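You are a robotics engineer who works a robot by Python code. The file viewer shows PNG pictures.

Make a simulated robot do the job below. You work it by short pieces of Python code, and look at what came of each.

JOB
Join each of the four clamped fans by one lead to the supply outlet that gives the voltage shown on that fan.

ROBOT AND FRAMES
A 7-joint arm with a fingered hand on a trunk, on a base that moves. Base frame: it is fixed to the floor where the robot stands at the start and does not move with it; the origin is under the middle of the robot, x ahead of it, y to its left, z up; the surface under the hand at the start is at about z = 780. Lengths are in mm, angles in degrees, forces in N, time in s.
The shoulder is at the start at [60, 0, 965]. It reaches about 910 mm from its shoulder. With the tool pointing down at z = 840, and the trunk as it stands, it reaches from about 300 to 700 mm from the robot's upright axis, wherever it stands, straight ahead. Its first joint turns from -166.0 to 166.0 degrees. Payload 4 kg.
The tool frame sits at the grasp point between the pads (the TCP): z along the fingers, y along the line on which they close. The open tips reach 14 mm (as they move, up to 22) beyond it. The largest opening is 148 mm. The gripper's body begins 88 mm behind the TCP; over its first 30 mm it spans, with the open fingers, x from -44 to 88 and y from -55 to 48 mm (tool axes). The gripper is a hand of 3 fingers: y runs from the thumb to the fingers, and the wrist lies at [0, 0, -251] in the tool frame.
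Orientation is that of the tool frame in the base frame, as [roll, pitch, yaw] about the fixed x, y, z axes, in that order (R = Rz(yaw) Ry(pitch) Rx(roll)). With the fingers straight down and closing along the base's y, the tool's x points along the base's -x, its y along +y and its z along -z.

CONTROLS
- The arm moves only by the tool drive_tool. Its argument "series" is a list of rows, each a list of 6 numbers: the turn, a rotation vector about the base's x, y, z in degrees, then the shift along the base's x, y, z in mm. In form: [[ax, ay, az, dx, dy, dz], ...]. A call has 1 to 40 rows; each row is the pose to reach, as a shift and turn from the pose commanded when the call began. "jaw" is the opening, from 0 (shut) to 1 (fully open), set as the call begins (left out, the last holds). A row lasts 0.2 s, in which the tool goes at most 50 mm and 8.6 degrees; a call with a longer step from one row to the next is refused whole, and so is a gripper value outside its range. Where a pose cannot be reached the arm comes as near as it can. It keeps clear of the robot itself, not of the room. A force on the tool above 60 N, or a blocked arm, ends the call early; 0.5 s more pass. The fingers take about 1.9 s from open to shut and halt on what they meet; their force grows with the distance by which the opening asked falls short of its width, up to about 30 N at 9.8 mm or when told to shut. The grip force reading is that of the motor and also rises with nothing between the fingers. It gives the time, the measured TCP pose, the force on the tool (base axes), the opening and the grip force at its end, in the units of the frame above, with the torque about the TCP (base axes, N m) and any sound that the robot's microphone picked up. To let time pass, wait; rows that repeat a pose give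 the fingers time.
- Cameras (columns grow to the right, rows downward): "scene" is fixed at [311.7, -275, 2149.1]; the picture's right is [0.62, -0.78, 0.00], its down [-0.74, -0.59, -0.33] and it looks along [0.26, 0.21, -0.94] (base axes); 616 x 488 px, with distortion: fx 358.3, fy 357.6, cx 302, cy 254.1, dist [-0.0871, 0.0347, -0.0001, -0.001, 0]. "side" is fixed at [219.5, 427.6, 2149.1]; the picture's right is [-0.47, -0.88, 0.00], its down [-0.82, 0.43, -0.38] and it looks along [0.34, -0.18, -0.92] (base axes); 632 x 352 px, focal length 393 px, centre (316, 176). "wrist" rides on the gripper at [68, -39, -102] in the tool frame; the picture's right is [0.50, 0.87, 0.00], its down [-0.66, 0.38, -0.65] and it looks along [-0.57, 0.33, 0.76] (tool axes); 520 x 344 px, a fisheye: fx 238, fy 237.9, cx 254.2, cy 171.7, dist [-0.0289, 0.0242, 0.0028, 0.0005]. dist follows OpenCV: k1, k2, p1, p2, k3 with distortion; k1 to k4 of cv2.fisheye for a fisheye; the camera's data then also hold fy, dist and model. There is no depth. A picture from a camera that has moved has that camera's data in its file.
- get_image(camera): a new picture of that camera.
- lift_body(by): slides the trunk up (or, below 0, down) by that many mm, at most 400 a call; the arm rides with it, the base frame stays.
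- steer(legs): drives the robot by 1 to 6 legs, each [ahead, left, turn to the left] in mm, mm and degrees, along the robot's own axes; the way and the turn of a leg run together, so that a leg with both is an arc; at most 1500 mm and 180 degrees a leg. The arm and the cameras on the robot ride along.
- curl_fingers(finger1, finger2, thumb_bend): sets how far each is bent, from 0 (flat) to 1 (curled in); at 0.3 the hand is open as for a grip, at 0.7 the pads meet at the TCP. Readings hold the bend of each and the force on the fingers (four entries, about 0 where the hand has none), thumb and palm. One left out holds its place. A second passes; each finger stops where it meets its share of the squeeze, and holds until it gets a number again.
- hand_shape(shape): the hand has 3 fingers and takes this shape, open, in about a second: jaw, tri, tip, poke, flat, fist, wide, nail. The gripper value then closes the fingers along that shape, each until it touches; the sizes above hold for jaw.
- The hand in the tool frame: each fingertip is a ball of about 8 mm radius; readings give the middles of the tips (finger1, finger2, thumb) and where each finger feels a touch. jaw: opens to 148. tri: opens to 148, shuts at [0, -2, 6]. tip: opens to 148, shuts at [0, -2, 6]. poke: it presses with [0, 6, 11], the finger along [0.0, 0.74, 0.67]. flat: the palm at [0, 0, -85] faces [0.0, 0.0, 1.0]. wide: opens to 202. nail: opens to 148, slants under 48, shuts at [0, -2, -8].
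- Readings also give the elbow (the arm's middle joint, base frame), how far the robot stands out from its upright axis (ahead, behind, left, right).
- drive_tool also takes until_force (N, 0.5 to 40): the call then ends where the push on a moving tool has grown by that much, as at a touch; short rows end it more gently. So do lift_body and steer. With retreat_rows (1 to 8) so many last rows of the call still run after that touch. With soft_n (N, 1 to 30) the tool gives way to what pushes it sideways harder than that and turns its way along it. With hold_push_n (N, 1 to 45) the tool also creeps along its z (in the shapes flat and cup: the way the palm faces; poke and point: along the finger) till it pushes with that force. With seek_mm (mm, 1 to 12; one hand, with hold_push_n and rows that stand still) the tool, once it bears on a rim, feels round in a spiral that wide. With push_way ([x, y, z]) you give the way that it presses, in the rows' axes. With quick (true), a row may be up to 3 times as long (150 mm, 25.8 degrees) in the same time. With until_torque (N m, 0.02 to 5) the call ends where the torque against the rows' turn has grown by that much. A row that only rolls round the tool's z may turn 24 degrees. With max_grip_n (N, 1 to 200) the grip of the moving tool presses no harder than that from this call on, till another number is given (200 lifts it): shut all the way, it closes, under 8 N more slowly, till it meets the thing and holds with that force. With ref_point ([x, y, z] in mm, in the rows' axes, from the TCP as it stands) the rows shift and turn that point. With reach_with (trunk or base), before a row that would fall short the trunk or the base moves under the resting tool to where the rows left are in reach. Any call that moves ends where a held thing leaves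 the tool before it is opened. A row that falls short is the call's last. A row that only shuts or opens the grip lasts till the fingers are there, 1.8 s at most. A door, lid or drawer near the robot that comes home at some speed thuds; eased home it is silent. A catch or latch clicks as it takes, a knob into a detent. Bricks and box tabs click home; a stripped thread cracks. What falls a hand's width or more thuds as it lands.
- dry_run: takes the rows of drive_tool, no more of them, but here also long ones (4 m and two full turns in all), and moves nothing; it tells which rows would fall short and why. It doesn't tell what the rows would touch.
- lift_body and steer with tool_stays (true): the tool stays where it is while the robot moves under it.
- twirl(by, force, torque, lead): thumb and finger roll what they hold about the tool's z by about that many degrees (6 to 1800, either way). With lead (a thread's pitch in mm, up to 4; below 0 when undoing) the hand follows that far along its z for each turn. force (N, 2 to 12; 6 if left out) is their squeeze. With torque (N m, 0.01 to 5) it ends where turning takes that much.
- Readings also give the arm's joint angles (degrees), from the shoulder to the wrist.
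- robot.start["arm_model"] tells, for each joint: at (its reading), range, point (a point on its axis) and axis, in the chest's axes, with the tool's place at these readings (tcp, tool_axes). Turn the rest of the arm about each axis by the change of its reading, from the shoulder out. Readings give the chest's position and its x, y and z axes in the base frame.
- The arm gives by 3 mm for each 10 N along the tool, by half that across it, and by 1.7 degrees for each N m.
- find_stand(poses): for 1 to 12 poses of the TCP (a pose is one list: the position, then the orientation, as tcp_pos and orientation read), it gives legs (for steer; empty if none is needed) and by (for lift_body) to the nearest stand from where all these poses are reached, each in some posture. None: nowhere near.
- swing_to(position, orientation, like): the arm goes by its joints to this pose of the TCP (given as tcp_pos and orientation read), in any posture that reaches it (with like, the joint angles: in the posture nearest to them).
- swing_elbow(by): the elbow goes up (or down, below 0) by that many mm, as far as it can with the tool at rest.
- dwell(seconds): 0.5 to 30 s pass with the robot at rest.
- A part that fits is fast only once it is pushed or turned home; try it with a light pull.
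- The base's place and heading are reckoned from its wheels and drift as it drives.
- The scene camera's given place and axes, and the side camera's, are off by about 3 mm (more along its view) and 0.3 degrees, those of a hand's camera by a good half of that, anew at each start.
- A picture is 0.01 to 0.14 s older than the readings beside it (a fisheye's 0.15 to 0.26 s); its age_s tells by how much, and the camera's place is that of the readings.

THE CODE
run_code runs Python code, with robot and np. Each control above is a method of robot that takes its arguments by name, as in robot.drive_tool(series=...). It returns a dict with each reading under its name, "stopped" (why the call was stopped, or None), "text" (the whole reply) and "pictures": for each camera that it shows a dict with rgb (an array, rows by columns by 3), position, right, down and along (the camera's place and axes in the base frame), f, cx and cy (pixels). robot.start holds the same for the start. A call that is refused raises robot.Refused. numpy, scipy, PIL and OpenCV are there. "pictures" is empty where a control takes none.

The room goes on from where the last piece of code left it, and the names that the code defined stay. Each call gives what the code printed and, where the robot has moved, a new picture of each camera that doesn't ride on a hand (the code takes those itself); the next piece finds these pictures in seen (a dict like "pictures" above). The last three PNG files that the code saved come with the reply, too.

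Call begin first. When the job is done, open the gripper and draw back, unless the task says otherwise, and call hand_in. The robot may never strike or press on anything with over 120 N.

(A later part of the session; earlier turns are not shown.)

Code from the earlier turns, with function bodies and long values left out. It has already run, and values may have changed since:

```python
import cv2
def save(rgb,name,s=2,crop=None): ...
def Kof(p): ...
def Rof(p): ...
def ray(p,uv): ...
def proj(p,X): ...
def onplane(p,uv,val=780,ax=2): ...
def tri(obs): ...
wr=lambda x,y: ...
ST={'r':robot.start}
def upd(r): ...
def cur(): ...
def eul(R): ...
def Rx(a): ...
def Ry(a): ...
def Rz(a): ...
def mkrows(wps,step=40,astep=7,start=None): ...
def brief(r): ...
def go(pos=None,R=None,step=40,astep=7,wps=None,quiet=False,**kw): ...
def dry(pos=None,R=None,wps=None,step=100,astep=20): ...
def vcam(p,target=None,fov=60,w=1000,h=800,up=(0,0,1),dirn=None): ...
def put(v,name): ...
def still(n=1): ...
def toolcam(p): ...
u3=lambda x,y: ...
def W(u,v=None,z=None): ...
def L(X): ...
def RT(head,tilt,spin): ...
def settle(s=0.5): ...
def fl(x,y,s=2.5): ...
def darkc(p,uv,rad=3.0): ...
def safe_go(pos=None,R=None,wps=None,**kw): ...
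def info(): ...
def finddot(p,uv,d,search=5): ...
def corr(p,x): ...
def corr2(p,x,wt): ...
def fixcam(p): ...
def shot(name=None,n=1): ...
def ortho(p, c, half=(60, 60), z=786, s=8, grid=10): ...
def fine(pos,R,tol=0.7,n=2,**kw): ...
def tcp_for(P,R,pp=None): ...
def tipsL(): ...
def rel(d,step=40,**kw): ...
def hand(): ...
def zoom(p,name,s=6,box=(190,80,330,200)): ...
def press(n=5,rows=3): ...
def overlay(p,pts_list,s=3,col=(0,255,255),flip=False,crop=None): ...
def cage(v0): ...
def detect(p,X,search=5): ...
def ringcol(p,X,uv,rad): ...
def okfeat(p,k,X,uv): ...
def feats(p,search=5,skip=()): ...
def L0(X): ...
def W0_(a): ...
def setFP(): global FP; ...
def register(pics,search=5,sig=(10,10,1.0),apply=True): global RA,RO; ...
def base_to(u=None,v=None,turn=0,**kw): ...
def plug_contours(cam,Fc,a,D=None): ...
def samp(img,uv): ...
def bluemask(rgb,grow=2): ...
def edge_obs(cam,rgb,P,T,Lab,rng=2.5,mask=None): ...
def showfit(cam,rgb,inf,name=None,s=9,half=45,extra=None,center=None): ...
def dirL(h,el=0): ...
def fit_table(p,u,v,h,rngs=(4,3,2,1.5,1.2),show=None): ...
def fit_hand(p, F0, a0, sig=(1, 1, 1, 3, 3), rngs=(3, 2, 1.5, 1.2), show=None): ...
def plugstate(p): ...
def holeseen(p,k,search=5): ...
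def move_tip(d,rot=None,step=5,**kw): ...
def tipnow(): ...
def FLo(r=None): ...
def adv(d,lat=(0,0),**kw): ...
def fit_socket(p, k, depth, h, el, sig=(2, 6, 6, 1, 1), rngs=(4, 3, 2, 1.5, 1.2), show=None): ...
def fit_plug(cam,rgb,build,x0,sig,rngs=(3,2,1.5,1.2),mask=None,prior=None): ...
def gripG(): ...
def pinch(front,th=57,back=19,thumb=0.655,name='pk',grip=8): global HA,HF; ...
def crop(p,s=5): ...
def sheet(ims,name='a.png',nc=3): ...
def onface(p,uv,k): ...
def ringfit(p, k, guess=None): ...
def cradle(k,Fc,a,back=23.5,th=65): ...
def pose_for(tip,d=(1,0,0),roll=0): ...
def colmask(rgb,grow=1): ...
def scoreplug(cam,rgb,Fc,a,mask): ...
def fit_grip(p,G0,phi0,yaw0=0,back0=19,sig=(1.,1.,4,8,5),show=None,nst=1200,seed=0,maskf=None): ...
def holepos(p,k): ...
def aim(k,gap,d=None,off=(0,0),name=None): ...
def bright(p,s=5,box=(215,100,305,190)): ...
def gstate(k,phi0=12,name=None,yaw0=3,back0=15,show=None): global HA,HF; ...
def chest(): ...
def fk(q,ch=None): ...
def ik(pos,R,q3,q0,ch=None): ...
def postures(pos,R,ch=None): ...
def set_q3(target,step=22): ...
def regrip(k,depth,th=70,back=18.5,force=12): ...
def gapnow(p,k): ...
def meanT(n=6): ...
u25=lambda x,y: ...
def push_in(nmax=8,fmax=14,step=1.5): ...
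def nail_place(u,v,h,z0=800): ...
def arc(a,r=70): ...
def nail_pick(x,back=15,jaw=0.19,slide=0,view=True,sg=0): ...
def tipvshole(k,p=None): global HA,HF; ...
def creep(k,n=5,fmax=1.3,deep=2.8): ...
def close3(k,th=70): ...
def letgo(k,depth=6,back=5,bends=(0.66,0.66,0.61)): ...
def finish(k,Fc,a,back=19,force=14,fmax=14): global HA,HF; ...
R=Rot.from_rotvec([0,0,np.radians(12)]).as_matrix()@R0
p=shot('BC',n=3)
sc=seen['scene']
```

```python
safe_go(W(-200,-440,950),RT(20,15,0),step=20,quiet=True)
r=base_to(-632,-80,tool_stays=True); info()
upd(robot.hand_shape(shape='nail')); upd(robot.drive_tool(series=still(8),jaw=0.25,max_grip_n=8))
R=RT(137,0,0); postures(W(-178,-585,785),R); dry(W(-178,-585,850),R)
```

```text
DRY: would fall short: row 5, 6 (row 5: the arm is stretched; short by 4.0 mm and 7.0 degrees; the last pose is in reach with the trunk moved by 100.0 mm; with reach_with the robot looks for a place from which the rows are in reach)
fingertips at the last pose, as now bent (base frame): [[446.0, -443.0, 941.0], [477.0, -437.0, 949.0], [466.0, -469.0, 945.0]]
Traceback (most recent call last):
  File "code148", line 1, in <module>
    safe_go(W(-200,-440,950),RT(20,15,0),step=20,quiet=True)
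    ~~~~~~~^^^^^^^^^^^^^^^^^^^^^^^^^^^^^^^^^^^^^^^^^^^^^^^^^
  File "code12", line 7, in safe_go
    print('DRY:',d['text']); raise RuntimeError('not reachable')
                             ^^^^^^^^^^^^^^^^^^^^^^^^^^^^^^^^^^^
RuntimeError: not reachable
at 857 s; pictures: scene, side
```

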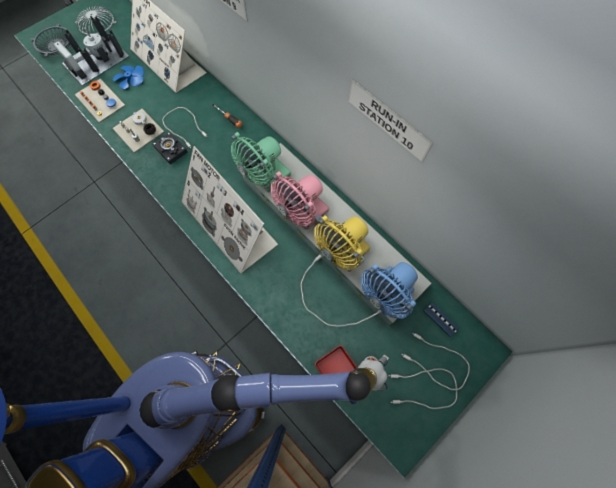

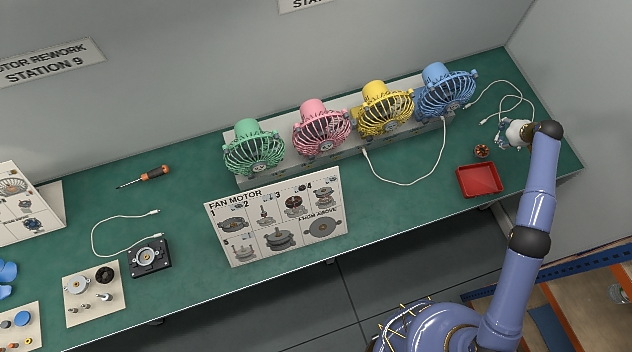

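```python
r=base_to(-632,-80,tool_stays=True); info()
upd(robot.hand_shape(shape='nail')); upd(robot.drive_tool(series=still(8),jaw=0.25,max_grip_n=8))
R=RT(137,0,0); postures(W(-178,-585,785),R); dry(W(-178,-585,850),R)
```

```text
t 861.3 pos [486.6, -451.9, 960.2] ori [179.8, 28.2, 150.9] F [-1.0, -0.5, -0.2] w 22.3 gf 0.1 stop: None
base L [-636.7  -83.6    0. ] 0.0
L tcp [-173.1 -438.7  960.2] elbow [-480.9 -156.4 1276.3] wrist [-284.7 -398.6 1181.4] q [45.5, 16.2, -14.0, 97.8, 25.1, 44.0, -133.6] base [83.6, -29.3, 0.0]
  q3 -75 elbow [-328. -297. 1019.] q [  45.   79.  -75.   34. -109.  -91. -116.] | alt [71. 91. 64.] err 0
  q3 -50 elbow [-340. -303. 1042.] q [  48.   73.  -50.   34. -133.  -84. -112.] | alt [47. 84. 68.] err 0
  q3 -25 elbow [-358. -315. 1057.] q [  54.   68.  -25.   34. -157.  -80. -106.] | alt [23. 80. 74.] err 0
  q3 0 elbow [-378. -329. 1062.] q [ 61.  67.   0.  34. 180. -79. -99.] | alt [-0. 79. 81.] err 0
  q3 25 elbow [-397. -345. 1057.] q [ 68.  68.  25.  34. 157. -80. -92.] | alt [-23.  80.  88.] err 0
  q3 50 elbow [-413. -359. 1042.] q [ 74.  73.  50.  34. 133. -84. -86.] | alt [-47.  84.  94.] err 0
would fall short: row 5, 6, 7, 8 (row 5: joint 7 at its end (1 is at the shoulder); short by 15.0 mm and 16.0 degrees; another posture of the arm reaches the last pose; with reach_with the robot looks for a place from which the rows are in reach)
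fingertips at the last pose, as now bent (base frame): [[462.0, -622.0, 859.0], [435.0, -586.0, 859.0], [479.0, -579.0, 859.0]]
at 866 s; pictures: scene, side
```

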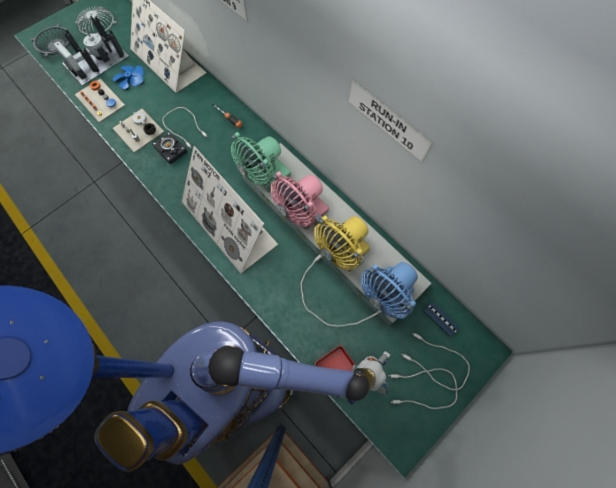

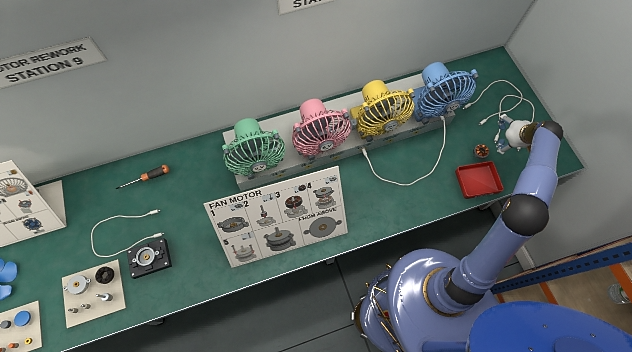

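```python
def swing_check(pos,R,like):
    q0=np.array(ST['r']['joint angles']); q,e=ik(pos,R,like[2],np.array(like,float)); print('target',np.round(q),'err',round(e,1))
    for t in np.linspace(0,1,9):
        f=fk(q0+(q-q0)*t); print('  tcp',np.round(L(f[0])),'wrist',np.round(L(f[0]-251*f[1][:,2])),'elbow',np.round(L(f[2][3])),'cam',np.round(L(f[0]+f[1]@np.array([68,-39,-102.]))))
    return q
def swing(pos,R,q):
    r=upd(robot.swing_to(position=[float(x) for x in pos],orientation=[float(x) for x in eul(R)],like=[float(x) for x in q])); brief(r); info()
Pt=W(-280,-480,960); R=RT(137,0,0)
q=swing_check(Pt,R,[54,40,-20,70,-157,-80,-106])
```

```text
target [  49.   27.  -20.   78. -171.  -77. -107.] err 0.0
  tcp [-173. -440.  961.] wrist [-284. -399. 1182.] elbow [-480. -157. 1277.] cam [-288. -439. 1019.]
  tcp [-195. -542.  992.] wrist [-283. -410. 1186.] elbow [-475. -163. 1274.] cam [-302. -519. 1059.]
  tcp [-183. -608. 1055.] wrist [-282. -421. 1190.] elbow [-470. -168. 1271.] cam [-288. -574. 1121.]
  tcp [-142. -624. 1113.] wrist [-282. -432. 1194.] elbow [-466. -174. 1267.] cam [-248. -596. 1180.]
  tcp [ -94. -596. 1134.] wrist [-281. -442. 1197.] elbow [-461. -179. 1264.] cam [-194. -585. 1213.]
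  tcp [ -68. -547. 1107.] wrist [-281. -452. 1201.] elbow [-457. -185. 1260.] cam [-147. -554. 1208.]
  tcp [ -90. -502. 1046.] wrist [-280. -462. 1204.] elbow [-453. -191. 1256.] cam [-127. -521. 1167.]
  tcp [-166. -479.  984.] wrist [-280. -471. 1208.] elbow [-449. -196. 1252.] cam [-146. -500. 1110.]
  tcp [-280. -480.  960.] wrist [-280. -480. 1211.] elbow [-445. -202. 1248.] cam [-204. -498. 1062.]
at 866 s; pictures: none, as the robot has not moved
```

```python
try:
    swing(Pt,R,q)
except robot.Refused as e:
    print('refused',e)
    q0=np.array(ST['r']['joint angles'])
    for t in (.5,1):
        qq=q0+(q-q0)*t; f=fk(qq); swing(f[0],f[1],qq)
```

```text
t 870.1 pos [373.6, -475.6, 959.9] ori [-179.9, -0.1, -51.7] F [-0.1, 0.0, -0.2] w 37.2 gf 0.0 stop: None
L tcp [-281.  -479.6  959.9] elbow [-422.1 -189.1 1242.1] wrist [-281.7 -479.6 1210.9] q [39.5, 29.7, -35.7, 77.3, -162.7, -78.4, -113.1] base [83.5, -29.2, 0.0]
at 870 s; pictures: scene, side
```

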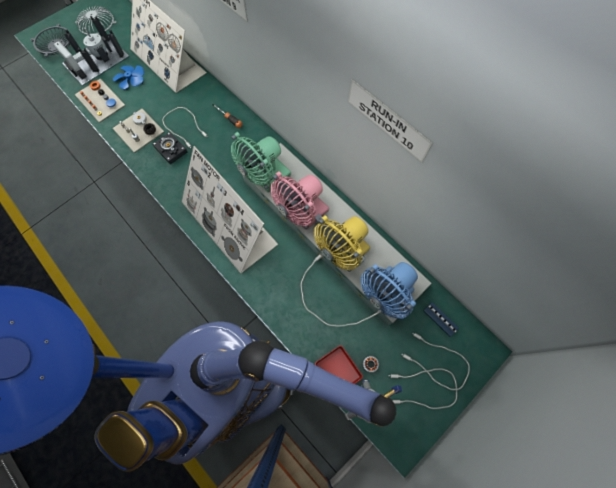

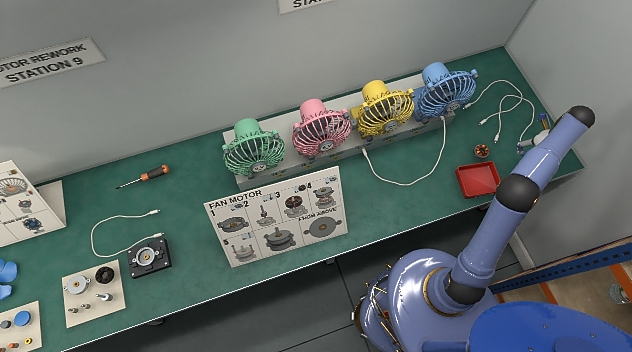

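```python
set_q3(-62,step=14)
safe_go(W(-160,-590,850),R,step=20,quiet=True); settle(); info()
p=shot('C2',n=3); put(cv2.resize(p['rgb'],None,fx=2.5,fy=2.5,interpolation=cv2.INTER_CUBIC),'a.png')
put(ortho(p,(-90,-610),(140,130),z=785,s=3.5,grid=20),'b.png')
```

```text
-> [  31.   33.  -50.   78. -155.  -80. -119.] dev 2
-> [  26.   38.  -62.   78. -147.  -83. -124.] dev 2
L tcp [-280.8 -479.8  959.3] elbow [-378.1 -168.9 1220.9] wrist [-281.7 -480.7 1210.3] q [26.7, 37.4, -59.8, 77.4, -147.9, -83.0, -123.1] base [83.5, -29.2, 0.0]
DRY: would fall short: row 10 (row 10: the arm is stretched; short by 19.0 mm and 0.0 degrees; the last pose is in reach with the trunk moved by 100.0 mm; with reach_with the robot looks for a place from which the rows are in reach)
fingertips at the last pose, as now bent (base frame): [[480.0, -629.0, 859.0], [451.0, -594.0, 859.0], [496.0, -587.0, 859.0]]
Traceback (most recent call last):
  File "code152", line 2, in <module>
    safe_go(W(-160,-590,850),R,step=20,quiet=True); settle(); info()
    ~~~~~~~^^^^^^^^^^^^^^^^^^^^^^^^^^^^^^^^^^^^^^^
  File "code12", line 7, in safe_go
    print('DRY:',d['text']); raise RuntimeError('not reachable')
                             ^^^^^^^^^^^^^^^^^^^^^^^^^^^^^^^^^^^
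RuntimeError: not reachable
at 872 s; pictures: scene, side
```

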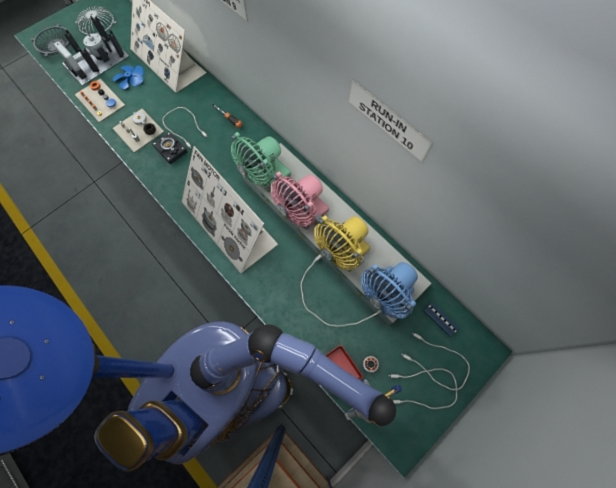

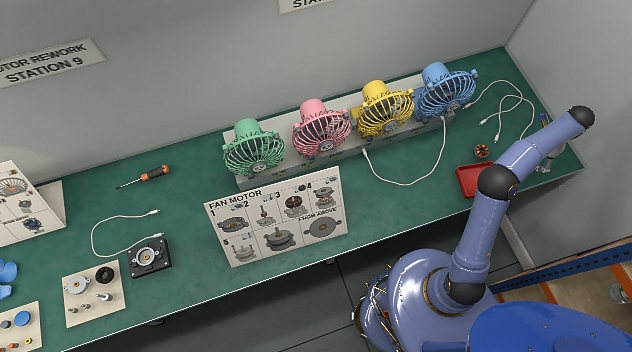

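```python
r=upd(robot.lift_body(by=70)); r=base_to(-606,-88); info()
safe_go(W(-180,-580,845),R,step=20,quiet=True); settle(); info()
p=shot('C2',n=3); put(cv2.resize(p['rgb'],None,fx=2.5,fy=2.5,interpolation=cv2.INTER_CUBIC),'a.png')
put(ortho(p,(-90,-610),(140,130),z=785,s=3.5,grid=20),'b.png')
```

```text
t 874.2 pos [403.2, -486.0, 1029.4] ori [-179.7, 0.1, -51.7] F [-0.4, -0.1, 0.5] w 37.2 gf 0.1 stop: None
base L [-608.   -90.8    0. ] 0.1
L tcp [-250.2 -485.3 1029.4] elbow [-348.8 -172.3 1287.1] wrist [-250.8 -486.6 1280.4] q [26.6, 37.6, -60.4, 77.1, -147.6, -83.5, -123.2] base [110.8, -40.8, 0.1]
L tcp [-181.  -579.8  845. ] elbow [-304.2 -283.7 1144.1] wrist [-181.3 -580.8 1096. ] q [44.1, 66.2, -48.3, 52.1, -135.3, -76.7, -119.4] base [110.9, -40.9, 0.1]
at 877 s; pictures: scene, side, a.png, b.png
```

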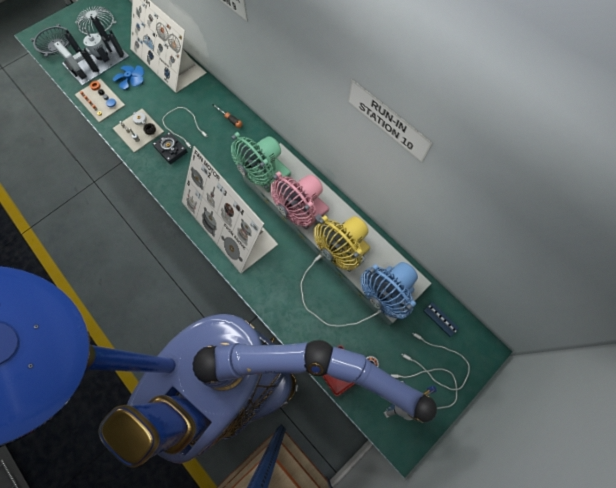

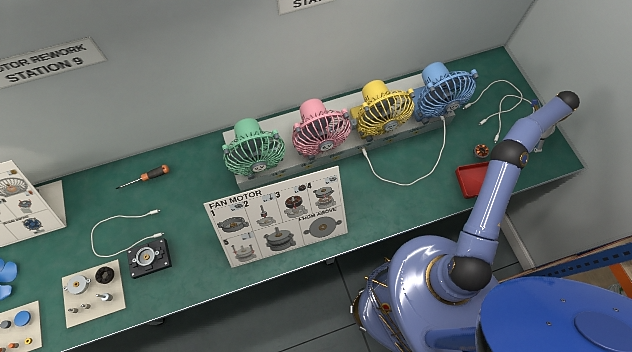

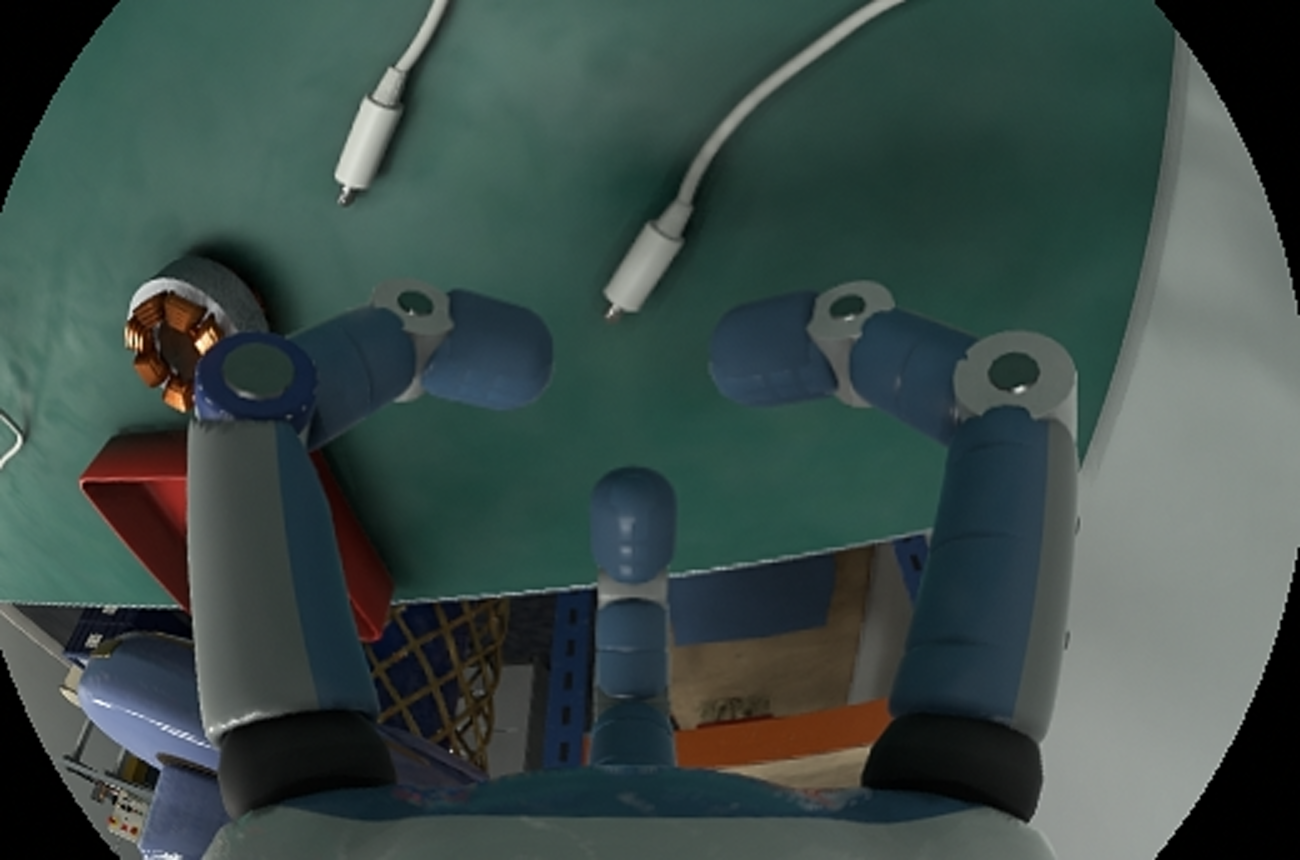

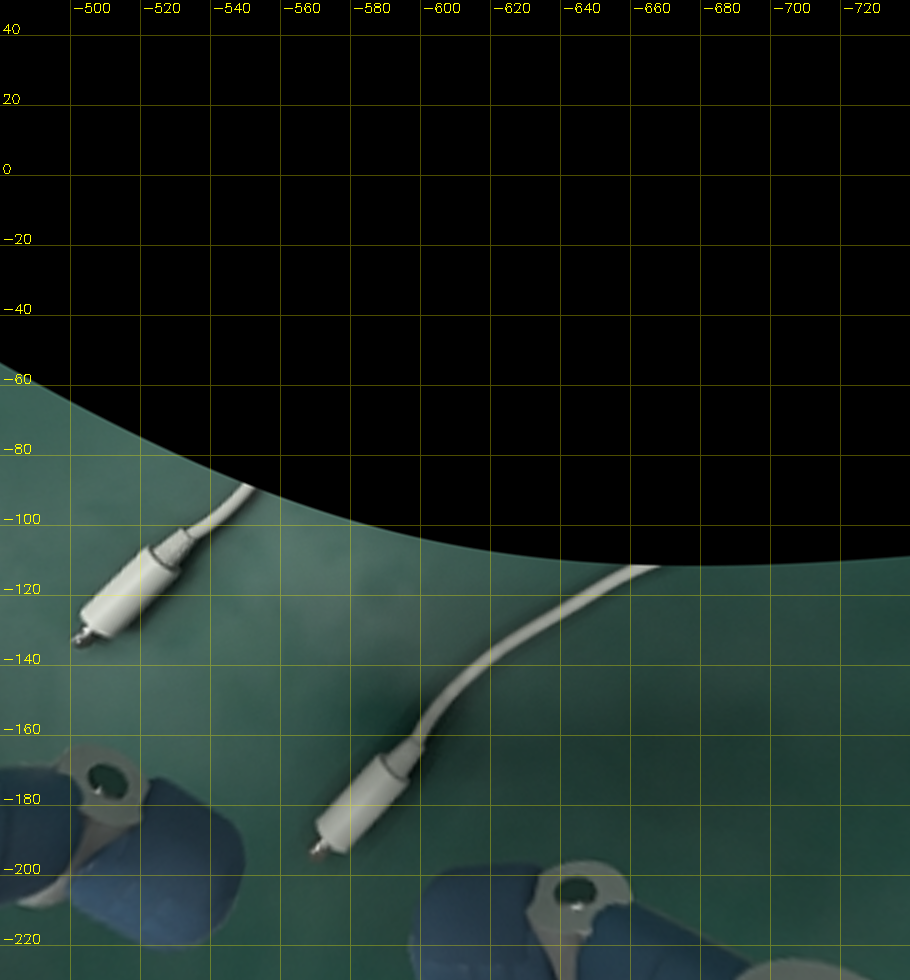

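```python
x,inf=fit_table(p,-188,-575,136)
nail_pick(x,back=13,jaw=0.19); info()
```

```text
table fit: front [-188.0, -575.1, 137.0] 64 0.22
table fit: front [-186.8, -575.7, 137.2] 64 0.24
down True [-181.1 -587.6  780. ]
tips [[13.2, 7.7, -9.2], [-12.0, 8.0, -9.1], [1.0, -15.4, -10.0]] bend [0.72, 0.72, 0.59] ff [3.4, 2.2, 0.0, 0.1, 5.6, 0.0] gf 4.6 F [0.7, 0.4, 3.0] touch [[9.6, 3.6, -6.9], [-11.6, 1.6, -7.3], [0.5, -11.9, -6.5]]
tips [[13.2, 7.7, -9.2], [-13.0, 8.1, -8.1], [1.0, -15.4, -10.0]] bend [0.72, 0.72, 0.59] ff [1.9, 1.4, 0.0, 0.1, 3.4, 0.1] gf 3.8 F [0.5, -0.2, 0.0] touch [[10.4, 1.4, -7.9], [-13.6, 1.4, -7.9], [0.0, -9.7, -8.1]]
L tcp [-181.8 -587.1  801.8] elbow [-305.1 -296.  1123.3] wrist [-181.4 -588.7 1052.8] q [45.8, 70.7, -47.1, 50.2, -133.8, -73.9, -119.7] base [110.9, -40.9, 0.1]
at 889 s; pictures: scene, side, a.png
```

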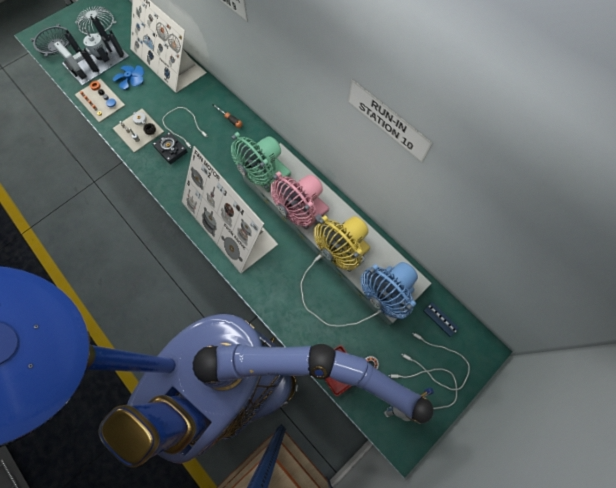

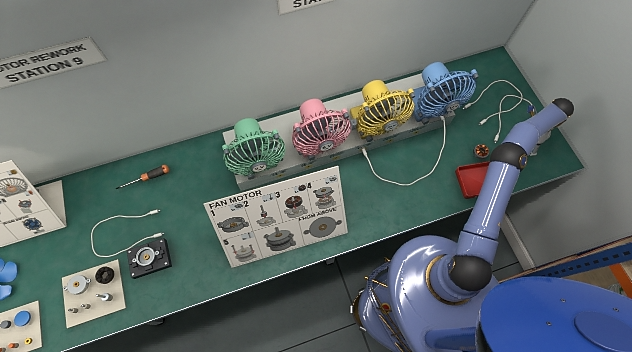

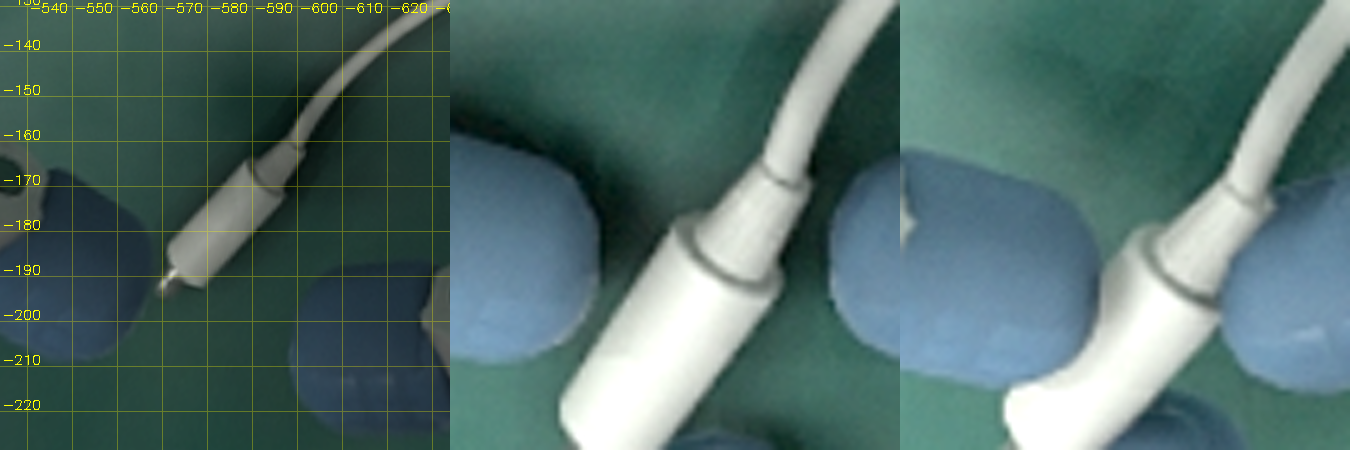

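```python
safe_go(wps=[(W(-195,-575,880),R),(W(-215,-555,960),R)],step=12,quiet=True,until_force=3); r=upd(robot.lift_body(by=100)); settle(); hand(); info()
p=shot(); put(cv2.resize(p['rgb'],None,fx=2,fy=2,interpolation=cv2.INTER_CUBIC),'a.png')
def corner(k='side',box=(430,40,600,200),s=5):
    q=robot.get_image(camera=k)['pictures'][k]['rgb']; return cv2.resize(q[box[1]:box[3],box[0]:box[2]],None,fx=s,fy=s,interpolation=cv2.INTER_CUBIC)
put(np.hstack([corner(),corner('scene',(350,290,520,450))]),'b.png')
```

```text
tips [[13.2, 7.7, -9.2], [-13.0, 8.1, -8.1], [1.0, -15.4, -10.0]] bend [0.72, 0.72, 0.59] ff [1.7, 1.5, 0.0, 0.0, 3.4, 0.1] gf 3.4 F [-0.9, 0.2, 0.7] touch [[9.7, 2.1, -8.1], [-12.8, 1.4, -7.7], [-0.1, -10.5, -7.6]]
L tcp [-214.7 -554.1 1059.5] elbow [-320.4 -246.5 1315.8] wrist [-215.1 -552.6 1310.5] q [39.4, 52.3, -53.2, 61.0, -140.4, -82.8, -122.3] base [110.9, -40.9, 0.1]
at 899 s; pictures: scene, side, a.png, b.png
```

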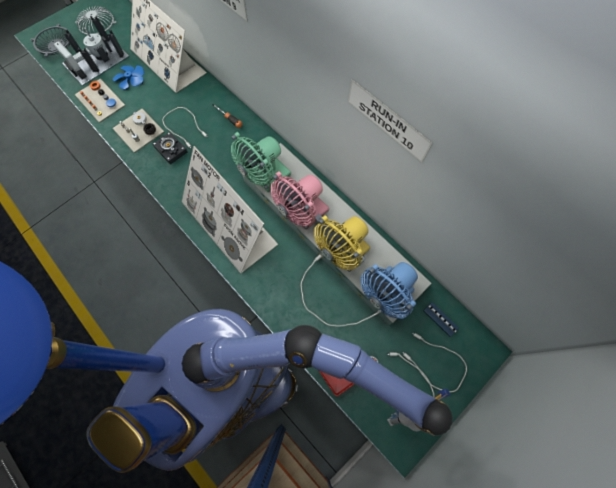

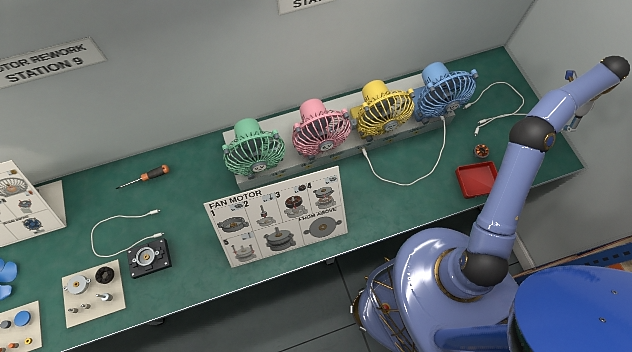

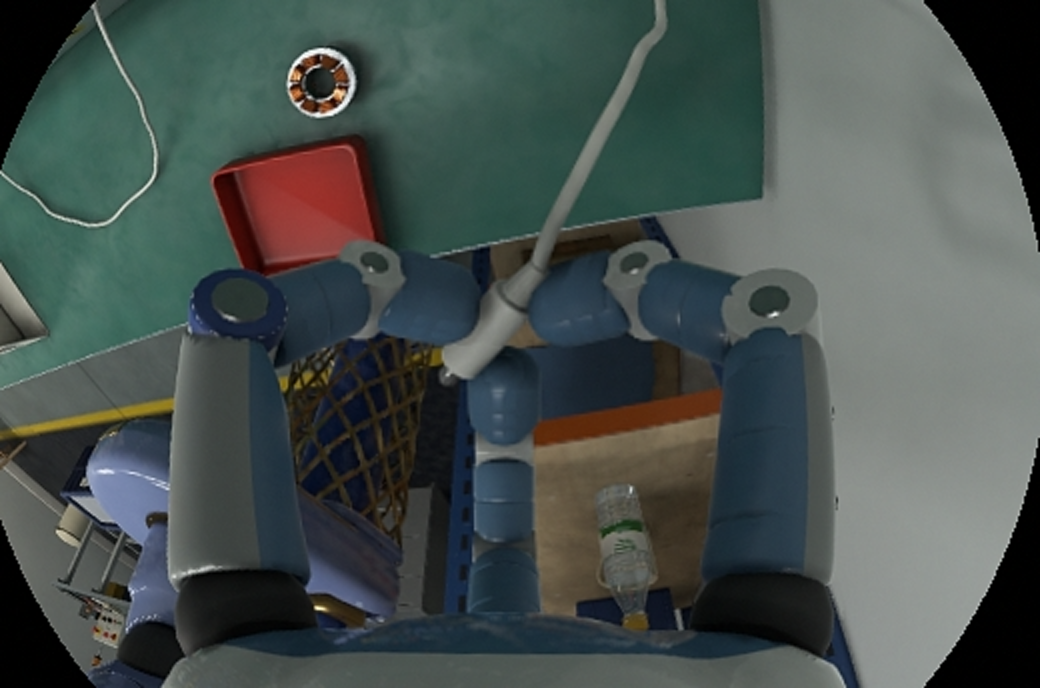

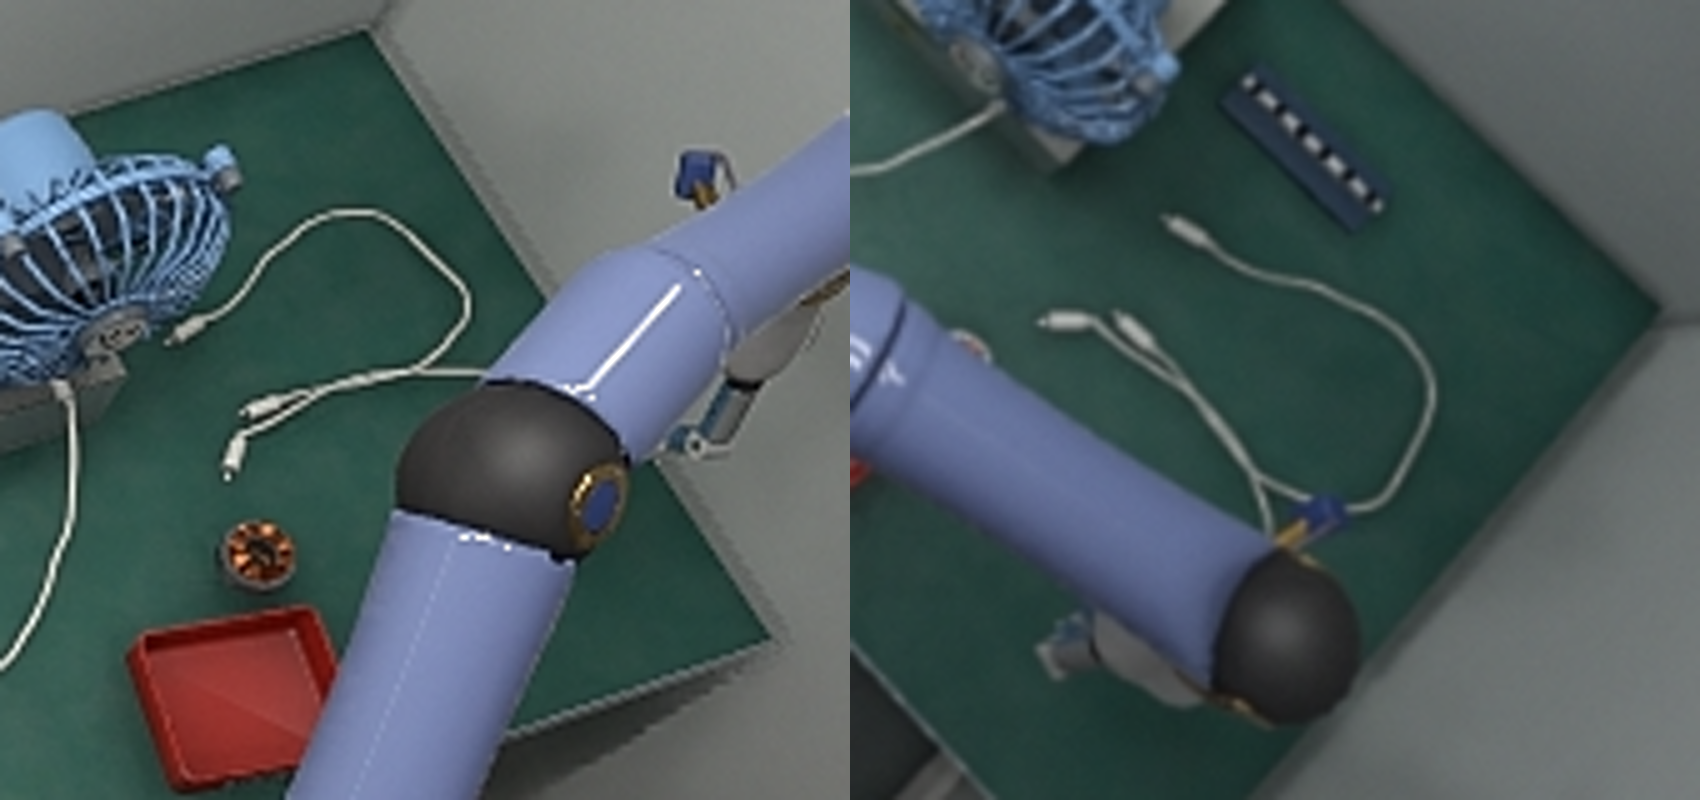

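```python
wps=[(W(-215,-540,1150),RT(100,0,0)),(W(-200,-520,1230),RT(50,10,0))]
dry(wps=wps); safe_go(wps=wps,step=12,astep=5,quiet=True); info()
wps=[(W(-180,-510,1320),RT(10,35,0)),(W(-160,-500,1420),RT(-10,60,0))]
dry(wps=wps); safe_go(wps=wps,step=10,astep=4,quiet=True); upd(robot.dwell(seconds=2)); hand(); info()
p=shot(); put(cv2.resize(p['rgb'],None,fx=2,fy=2,interpolation=cv2.INTER_CUBIC),'a.png')
```

```text
would fall short: row 5 (row 5: joint 5, 6 at its end (1 is at the shoulder); short by 9.0 mm and 5.0 degrees; no clear posture reaches the last pose from here; it does with the base 0.0 mm ahead and -100.0 to the left; it does with the tool turned by [-11.0, -10.0, -3.0] degrees about the base axes; with reach_with the robot looks for a place from which the rows are in reach)
fingertips at the last pose, as now bent (base frame): [[431.0, -532.0, 1237.0], [451.0, -515.0, 1241.0], [457.0, -541.0, 1239.0]]
DRY: would fall short: row 19 (row 19: joint 5, 6 at its end (1 is at the shoulder); short by 8.0 mm and 5.0 degrees; no clear posture reaches the last pose from here; it does with the base 0.0 mm ahead and -100.0 to the left; it does with the tool turned by [-11.0, -10.0, -3.0] degrees about the base axes; with reach_with the robot looks for a place from which the rows are in reach)
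fingertips at the last pose, as now bent (base frame): [[431.0, -532.0, 1237.0], [451.0, -515.0, 1241.0], [457.0, -541.0, 1239.0]]
Traceback (most recent call last):
  File "code156", line 2, in <module>
    dry(wps=wps); safe_go(wps=wps,step=12,astep=5,quiet=True); info()
                  ~~~~~~~^^^^^^^^^^^^^^^^^^^^^^^^^^^^^^^^^^^^
  File "code12", line 7, in safe_go
    print('DRY:',d['text']); raise RuntimeError('not reachable')
                             ^^^^^^^^^^^^^^^^^^^^^^^^^^^^^^^^^^^
RuntimeError: not reachable
at 899 s; pictures: scene, side
```

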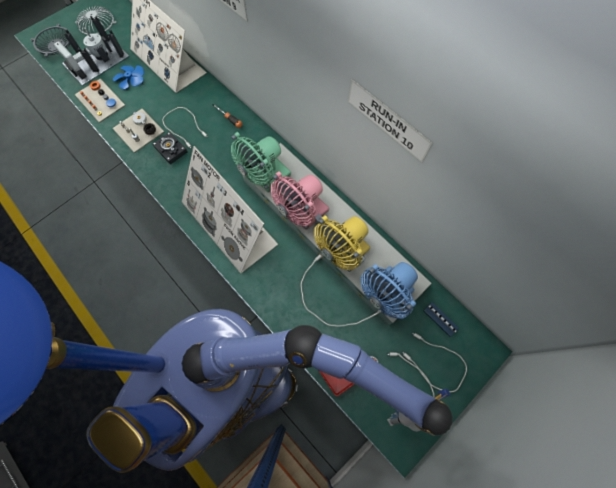

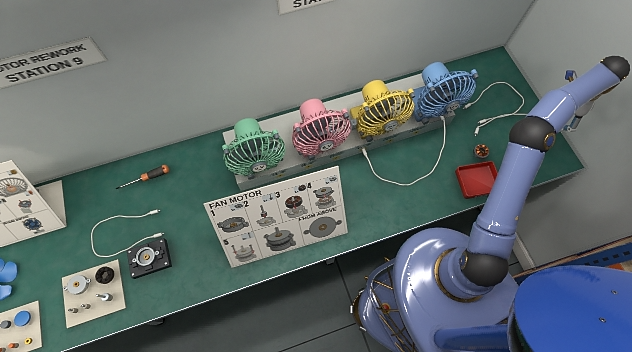

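```python
wps=[(W(-210,-545,1090),RT(70,0,0)),(W(-200,-545,1120),RT(0,5,0)),(W(-185,-550,1170),RT(-30,20,0))]
safe_go(wps=wps,step=12,astep=6,quiet=True); info()
wps=[(W(-160,-550,1290),RT(-35,40,0)),(W(-140,-540,1420),RT(-35,62,0))]
safe_go(wps=wps,step=9,astep=4,quiet=True); upd(robot.dwell(seconds=2)); hand(); info()
p=shot(); put(cv2.resize(p['rgb'],None,fx=2,fy=2,interpolation=cv2.INTER_CUBIC),'a.png')
```

```text
L tcp [-182.9 -549.7 1170.8] elbow [-315.1 -191.8 1348.3] wrist [-255.9 -506.  1407. ] q [26.9, 48.9, -79.2, 68.7, -115.7, -84.5, 35.1] base [110.9, -40.9, 0.1]
tips [[14.2, 8.1, -8.0], [-13.9, 6.7, -8.9], [1.0, -15.4, -10.0]] bend [0.72, 0.72, 0.59] ff [1.6, 1.4, 0.0, 0.0, 3.0, 0.0] gf 3.5 F [0.3, -0.7, 0.2] touch [[11.4, 2.0, -7.2], [-12.8, 1.1, -7.6], [-1.7, -9.6, -6.9]]
L tcp [-143.9 -542.4 1418.7] elbow [-381.  -115.8 1423. ] wrist [-326.2 -416.5 1536.5] q [9.3, 30.0, -91.6, 73.7, -101.3, -63.7, 36.2] base [110.9, -40.9, 0.1]
at 914 s; pictures: scene, side, a.png
```

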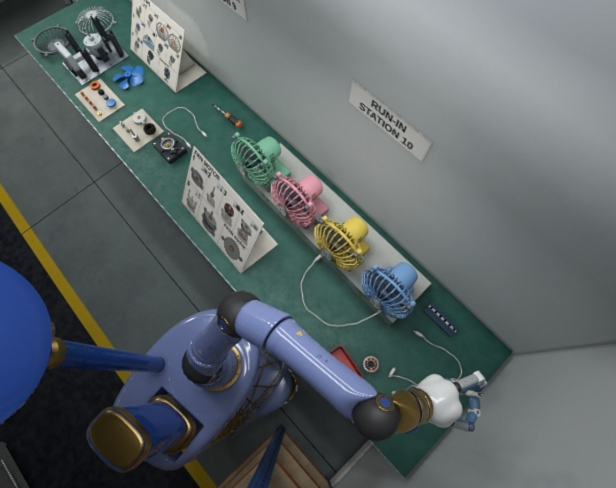

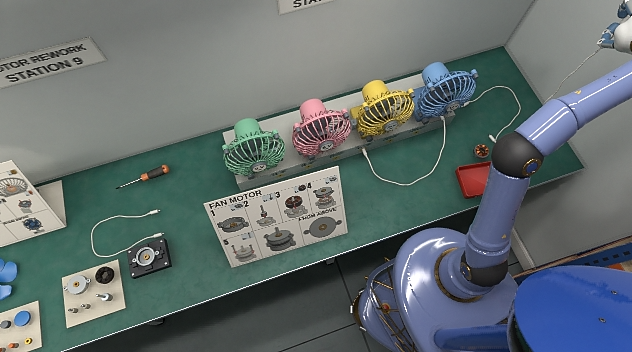

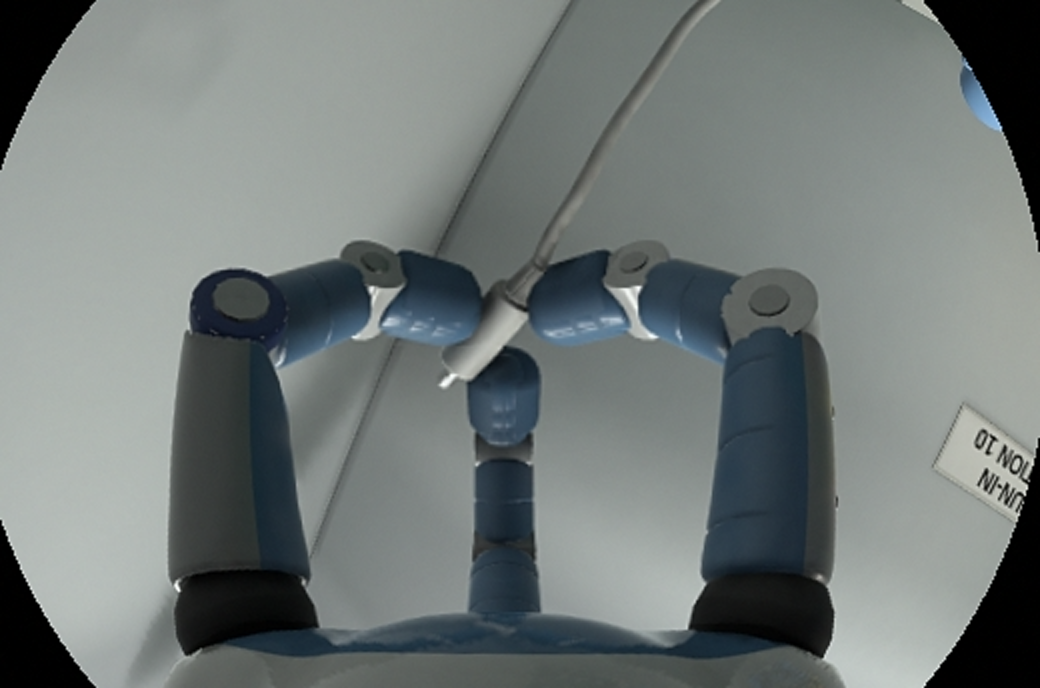

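```python
put(np.hstack([corner(box=(460,20,630,180)),corner('scene',(340,290,510,450))]),'b.png')
for z in (820,900): print(proj(seen['side'],W0_(-160,-530,z)),proj(seen['scene'],W0_(-160,-530,z)))
```

```text
Traceback (most recent call last):
  File "code158", line 2, in <module>
    for z in (820,900): print(proj(seen['side'],W0_(-160,-530,z)),proj(seen['scene'],W0_(-160,-530,z)))
                                                ~~~^^^^^^^^^^^^^
TypeError: W0_() takes 1 positional argument but 3 were given
at 918 s; pictures: b.png
```

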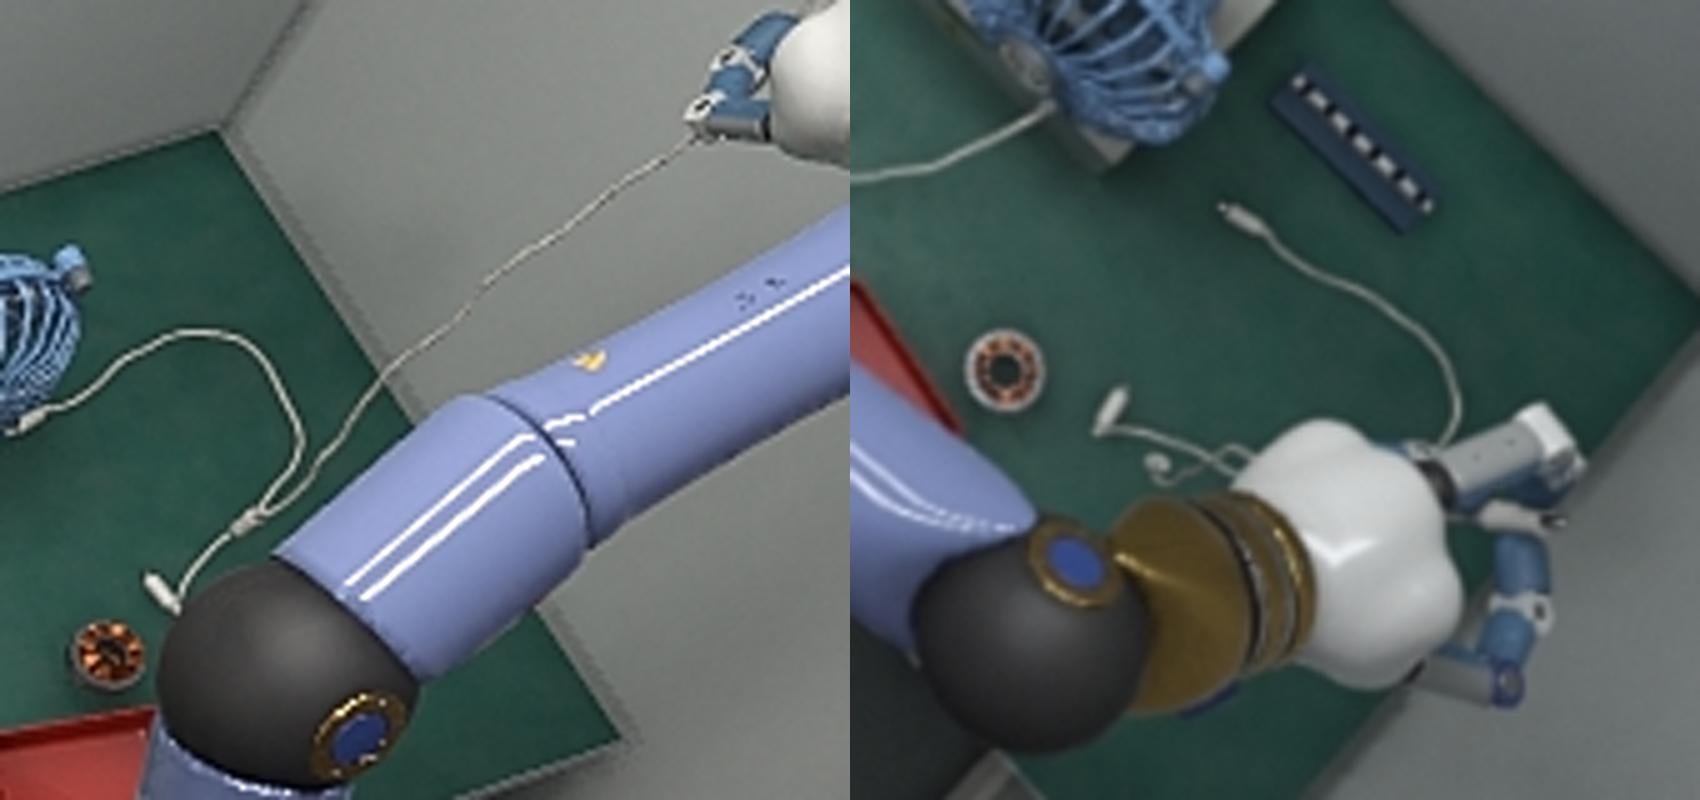

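```python
def tri2(a,b):
    ps=[seen['side'],seen['scene']]; A=np.zeros((3,3)); bb=np.zeros(3)
    for p_,uv in zip(ps,(a,b)):
        d=ray(p_,uv); d=d/np.linalg.norm(d); M=np.eye(3)-np.outer(d,d); A+=M; bb+=M@p_['position']
    return L0(np.linalg.solve(A,bb))
print(tri2((508.5,124.1),(401.1,382.5)))
```

```text
[-123.9 -523.3  885.7]
at 918 s; pictures: none, as the robot has not moved
```

```python
safe_go(W(-190,-330,1420),RT(-20,55,0),step=6,astep=3,quiet=True); info()
r=base_to(-800,-70,tool_stays=True); info()
safe_go(W(-175,-100,1420),RT(-5,55,0),step=6,astep=3,quiet=True)
safe_go(W(-140,45,1420),RT(0,55,0),step=5,astep=3,quiet=True); upd(robot.dwell(seconds=3)); hand(); info()
```

```text
L tcp [-187.1 -327.7 1421.3] elbow [-412.    36.7 1421.8] wrist [-380.9 -256.1 1563.8] q [-38.6, 35.9, -137.9, 96.5, -105.6, -83.7, 29.6] base [110.9, -40.9, 0.1]
t 933.7 pos [488.1, -341.1, 1419.9] ori [179.9, 55.3, 150.6] F [-0.5, 0.5, -0.4] w 17.0 gf 3.1 stop: None
base L [-798.2  -65.8    0. ] -0.3
L tcp [-188.8 -329.  1419.9] elbow [-529.   -17.7 1398.1] wrist [-382.2 -257.2 1562.8] q [-10.9, 39.7, -102.5, 65.8, -100.2, -73.1, 50.5] base [-73.2, 13.3, -0.3]
tips [[12.9, 6.4, -9.0], [-13.1, 7.1, -8.3], [0.0, -14.6, -7.5]] bend [0.72, 0.72, 0.59] ff [2.0, 1.6, 0.0, 0.0, 3.1, 0.0] gf 4.0 F [0.2, -0.3, 0.0] touch [[9.4, 2.1, -6.1], [-12.6, 0.6, -8.2], [-0.3, -9.0, -6.4]]
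L tcp [-140.4   46.5 1421.2] elbow [-583.1  134.2 1362. ] wrist [-345.    47.1 1566.6] q [-49.9, 49.4, -116.2, 65.2, -101.0, -75.0, 67.5] base [-73.2, 13.3, -0.3]
at 952 s; pictures: scene, side
```

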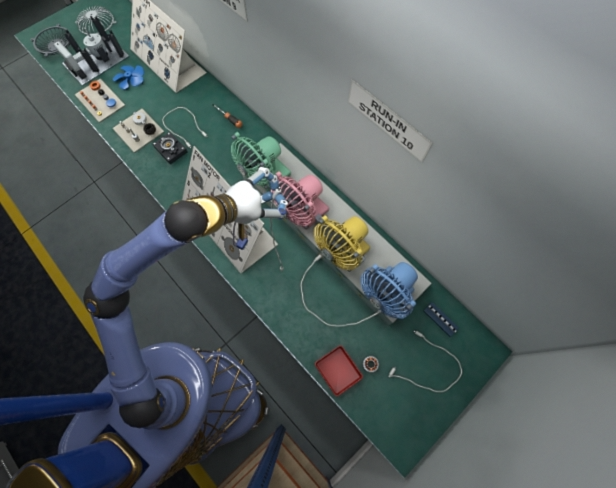

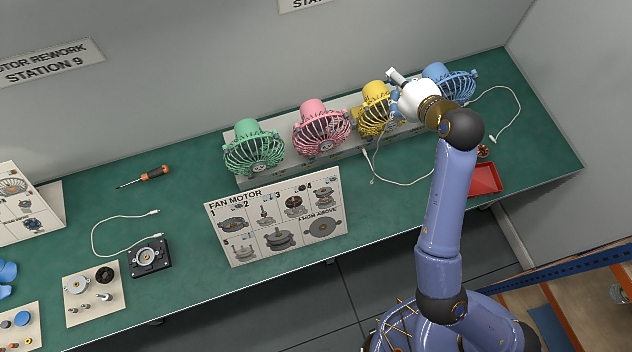

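```python
print(tri2((371,180),(281,267)))
r=upd(robot.lift_body(by=-70)); rel([25,0,0],step=3,quiet=True); upd(robot.dwell(seconds=4)); info()
put(np.hstack([corner(box=(320,110,440,230),s=6),corner('scene',(230,200,350,320),s=6)]),'b.png')
```

```text
[-163.4   47.9  909.6]
L tcp [-115.2   45.7 1351.5] elbow [-560.8  121.5 1289.8] wrist [-319.8   46.3 1496.9] q [-43.6, 49.7, -112.7, 58.1, -99.5, -74.9, 70.5] base [-73.2, 13.3, -0.3]
at 960 s; pictures: scene, side, b.png
```

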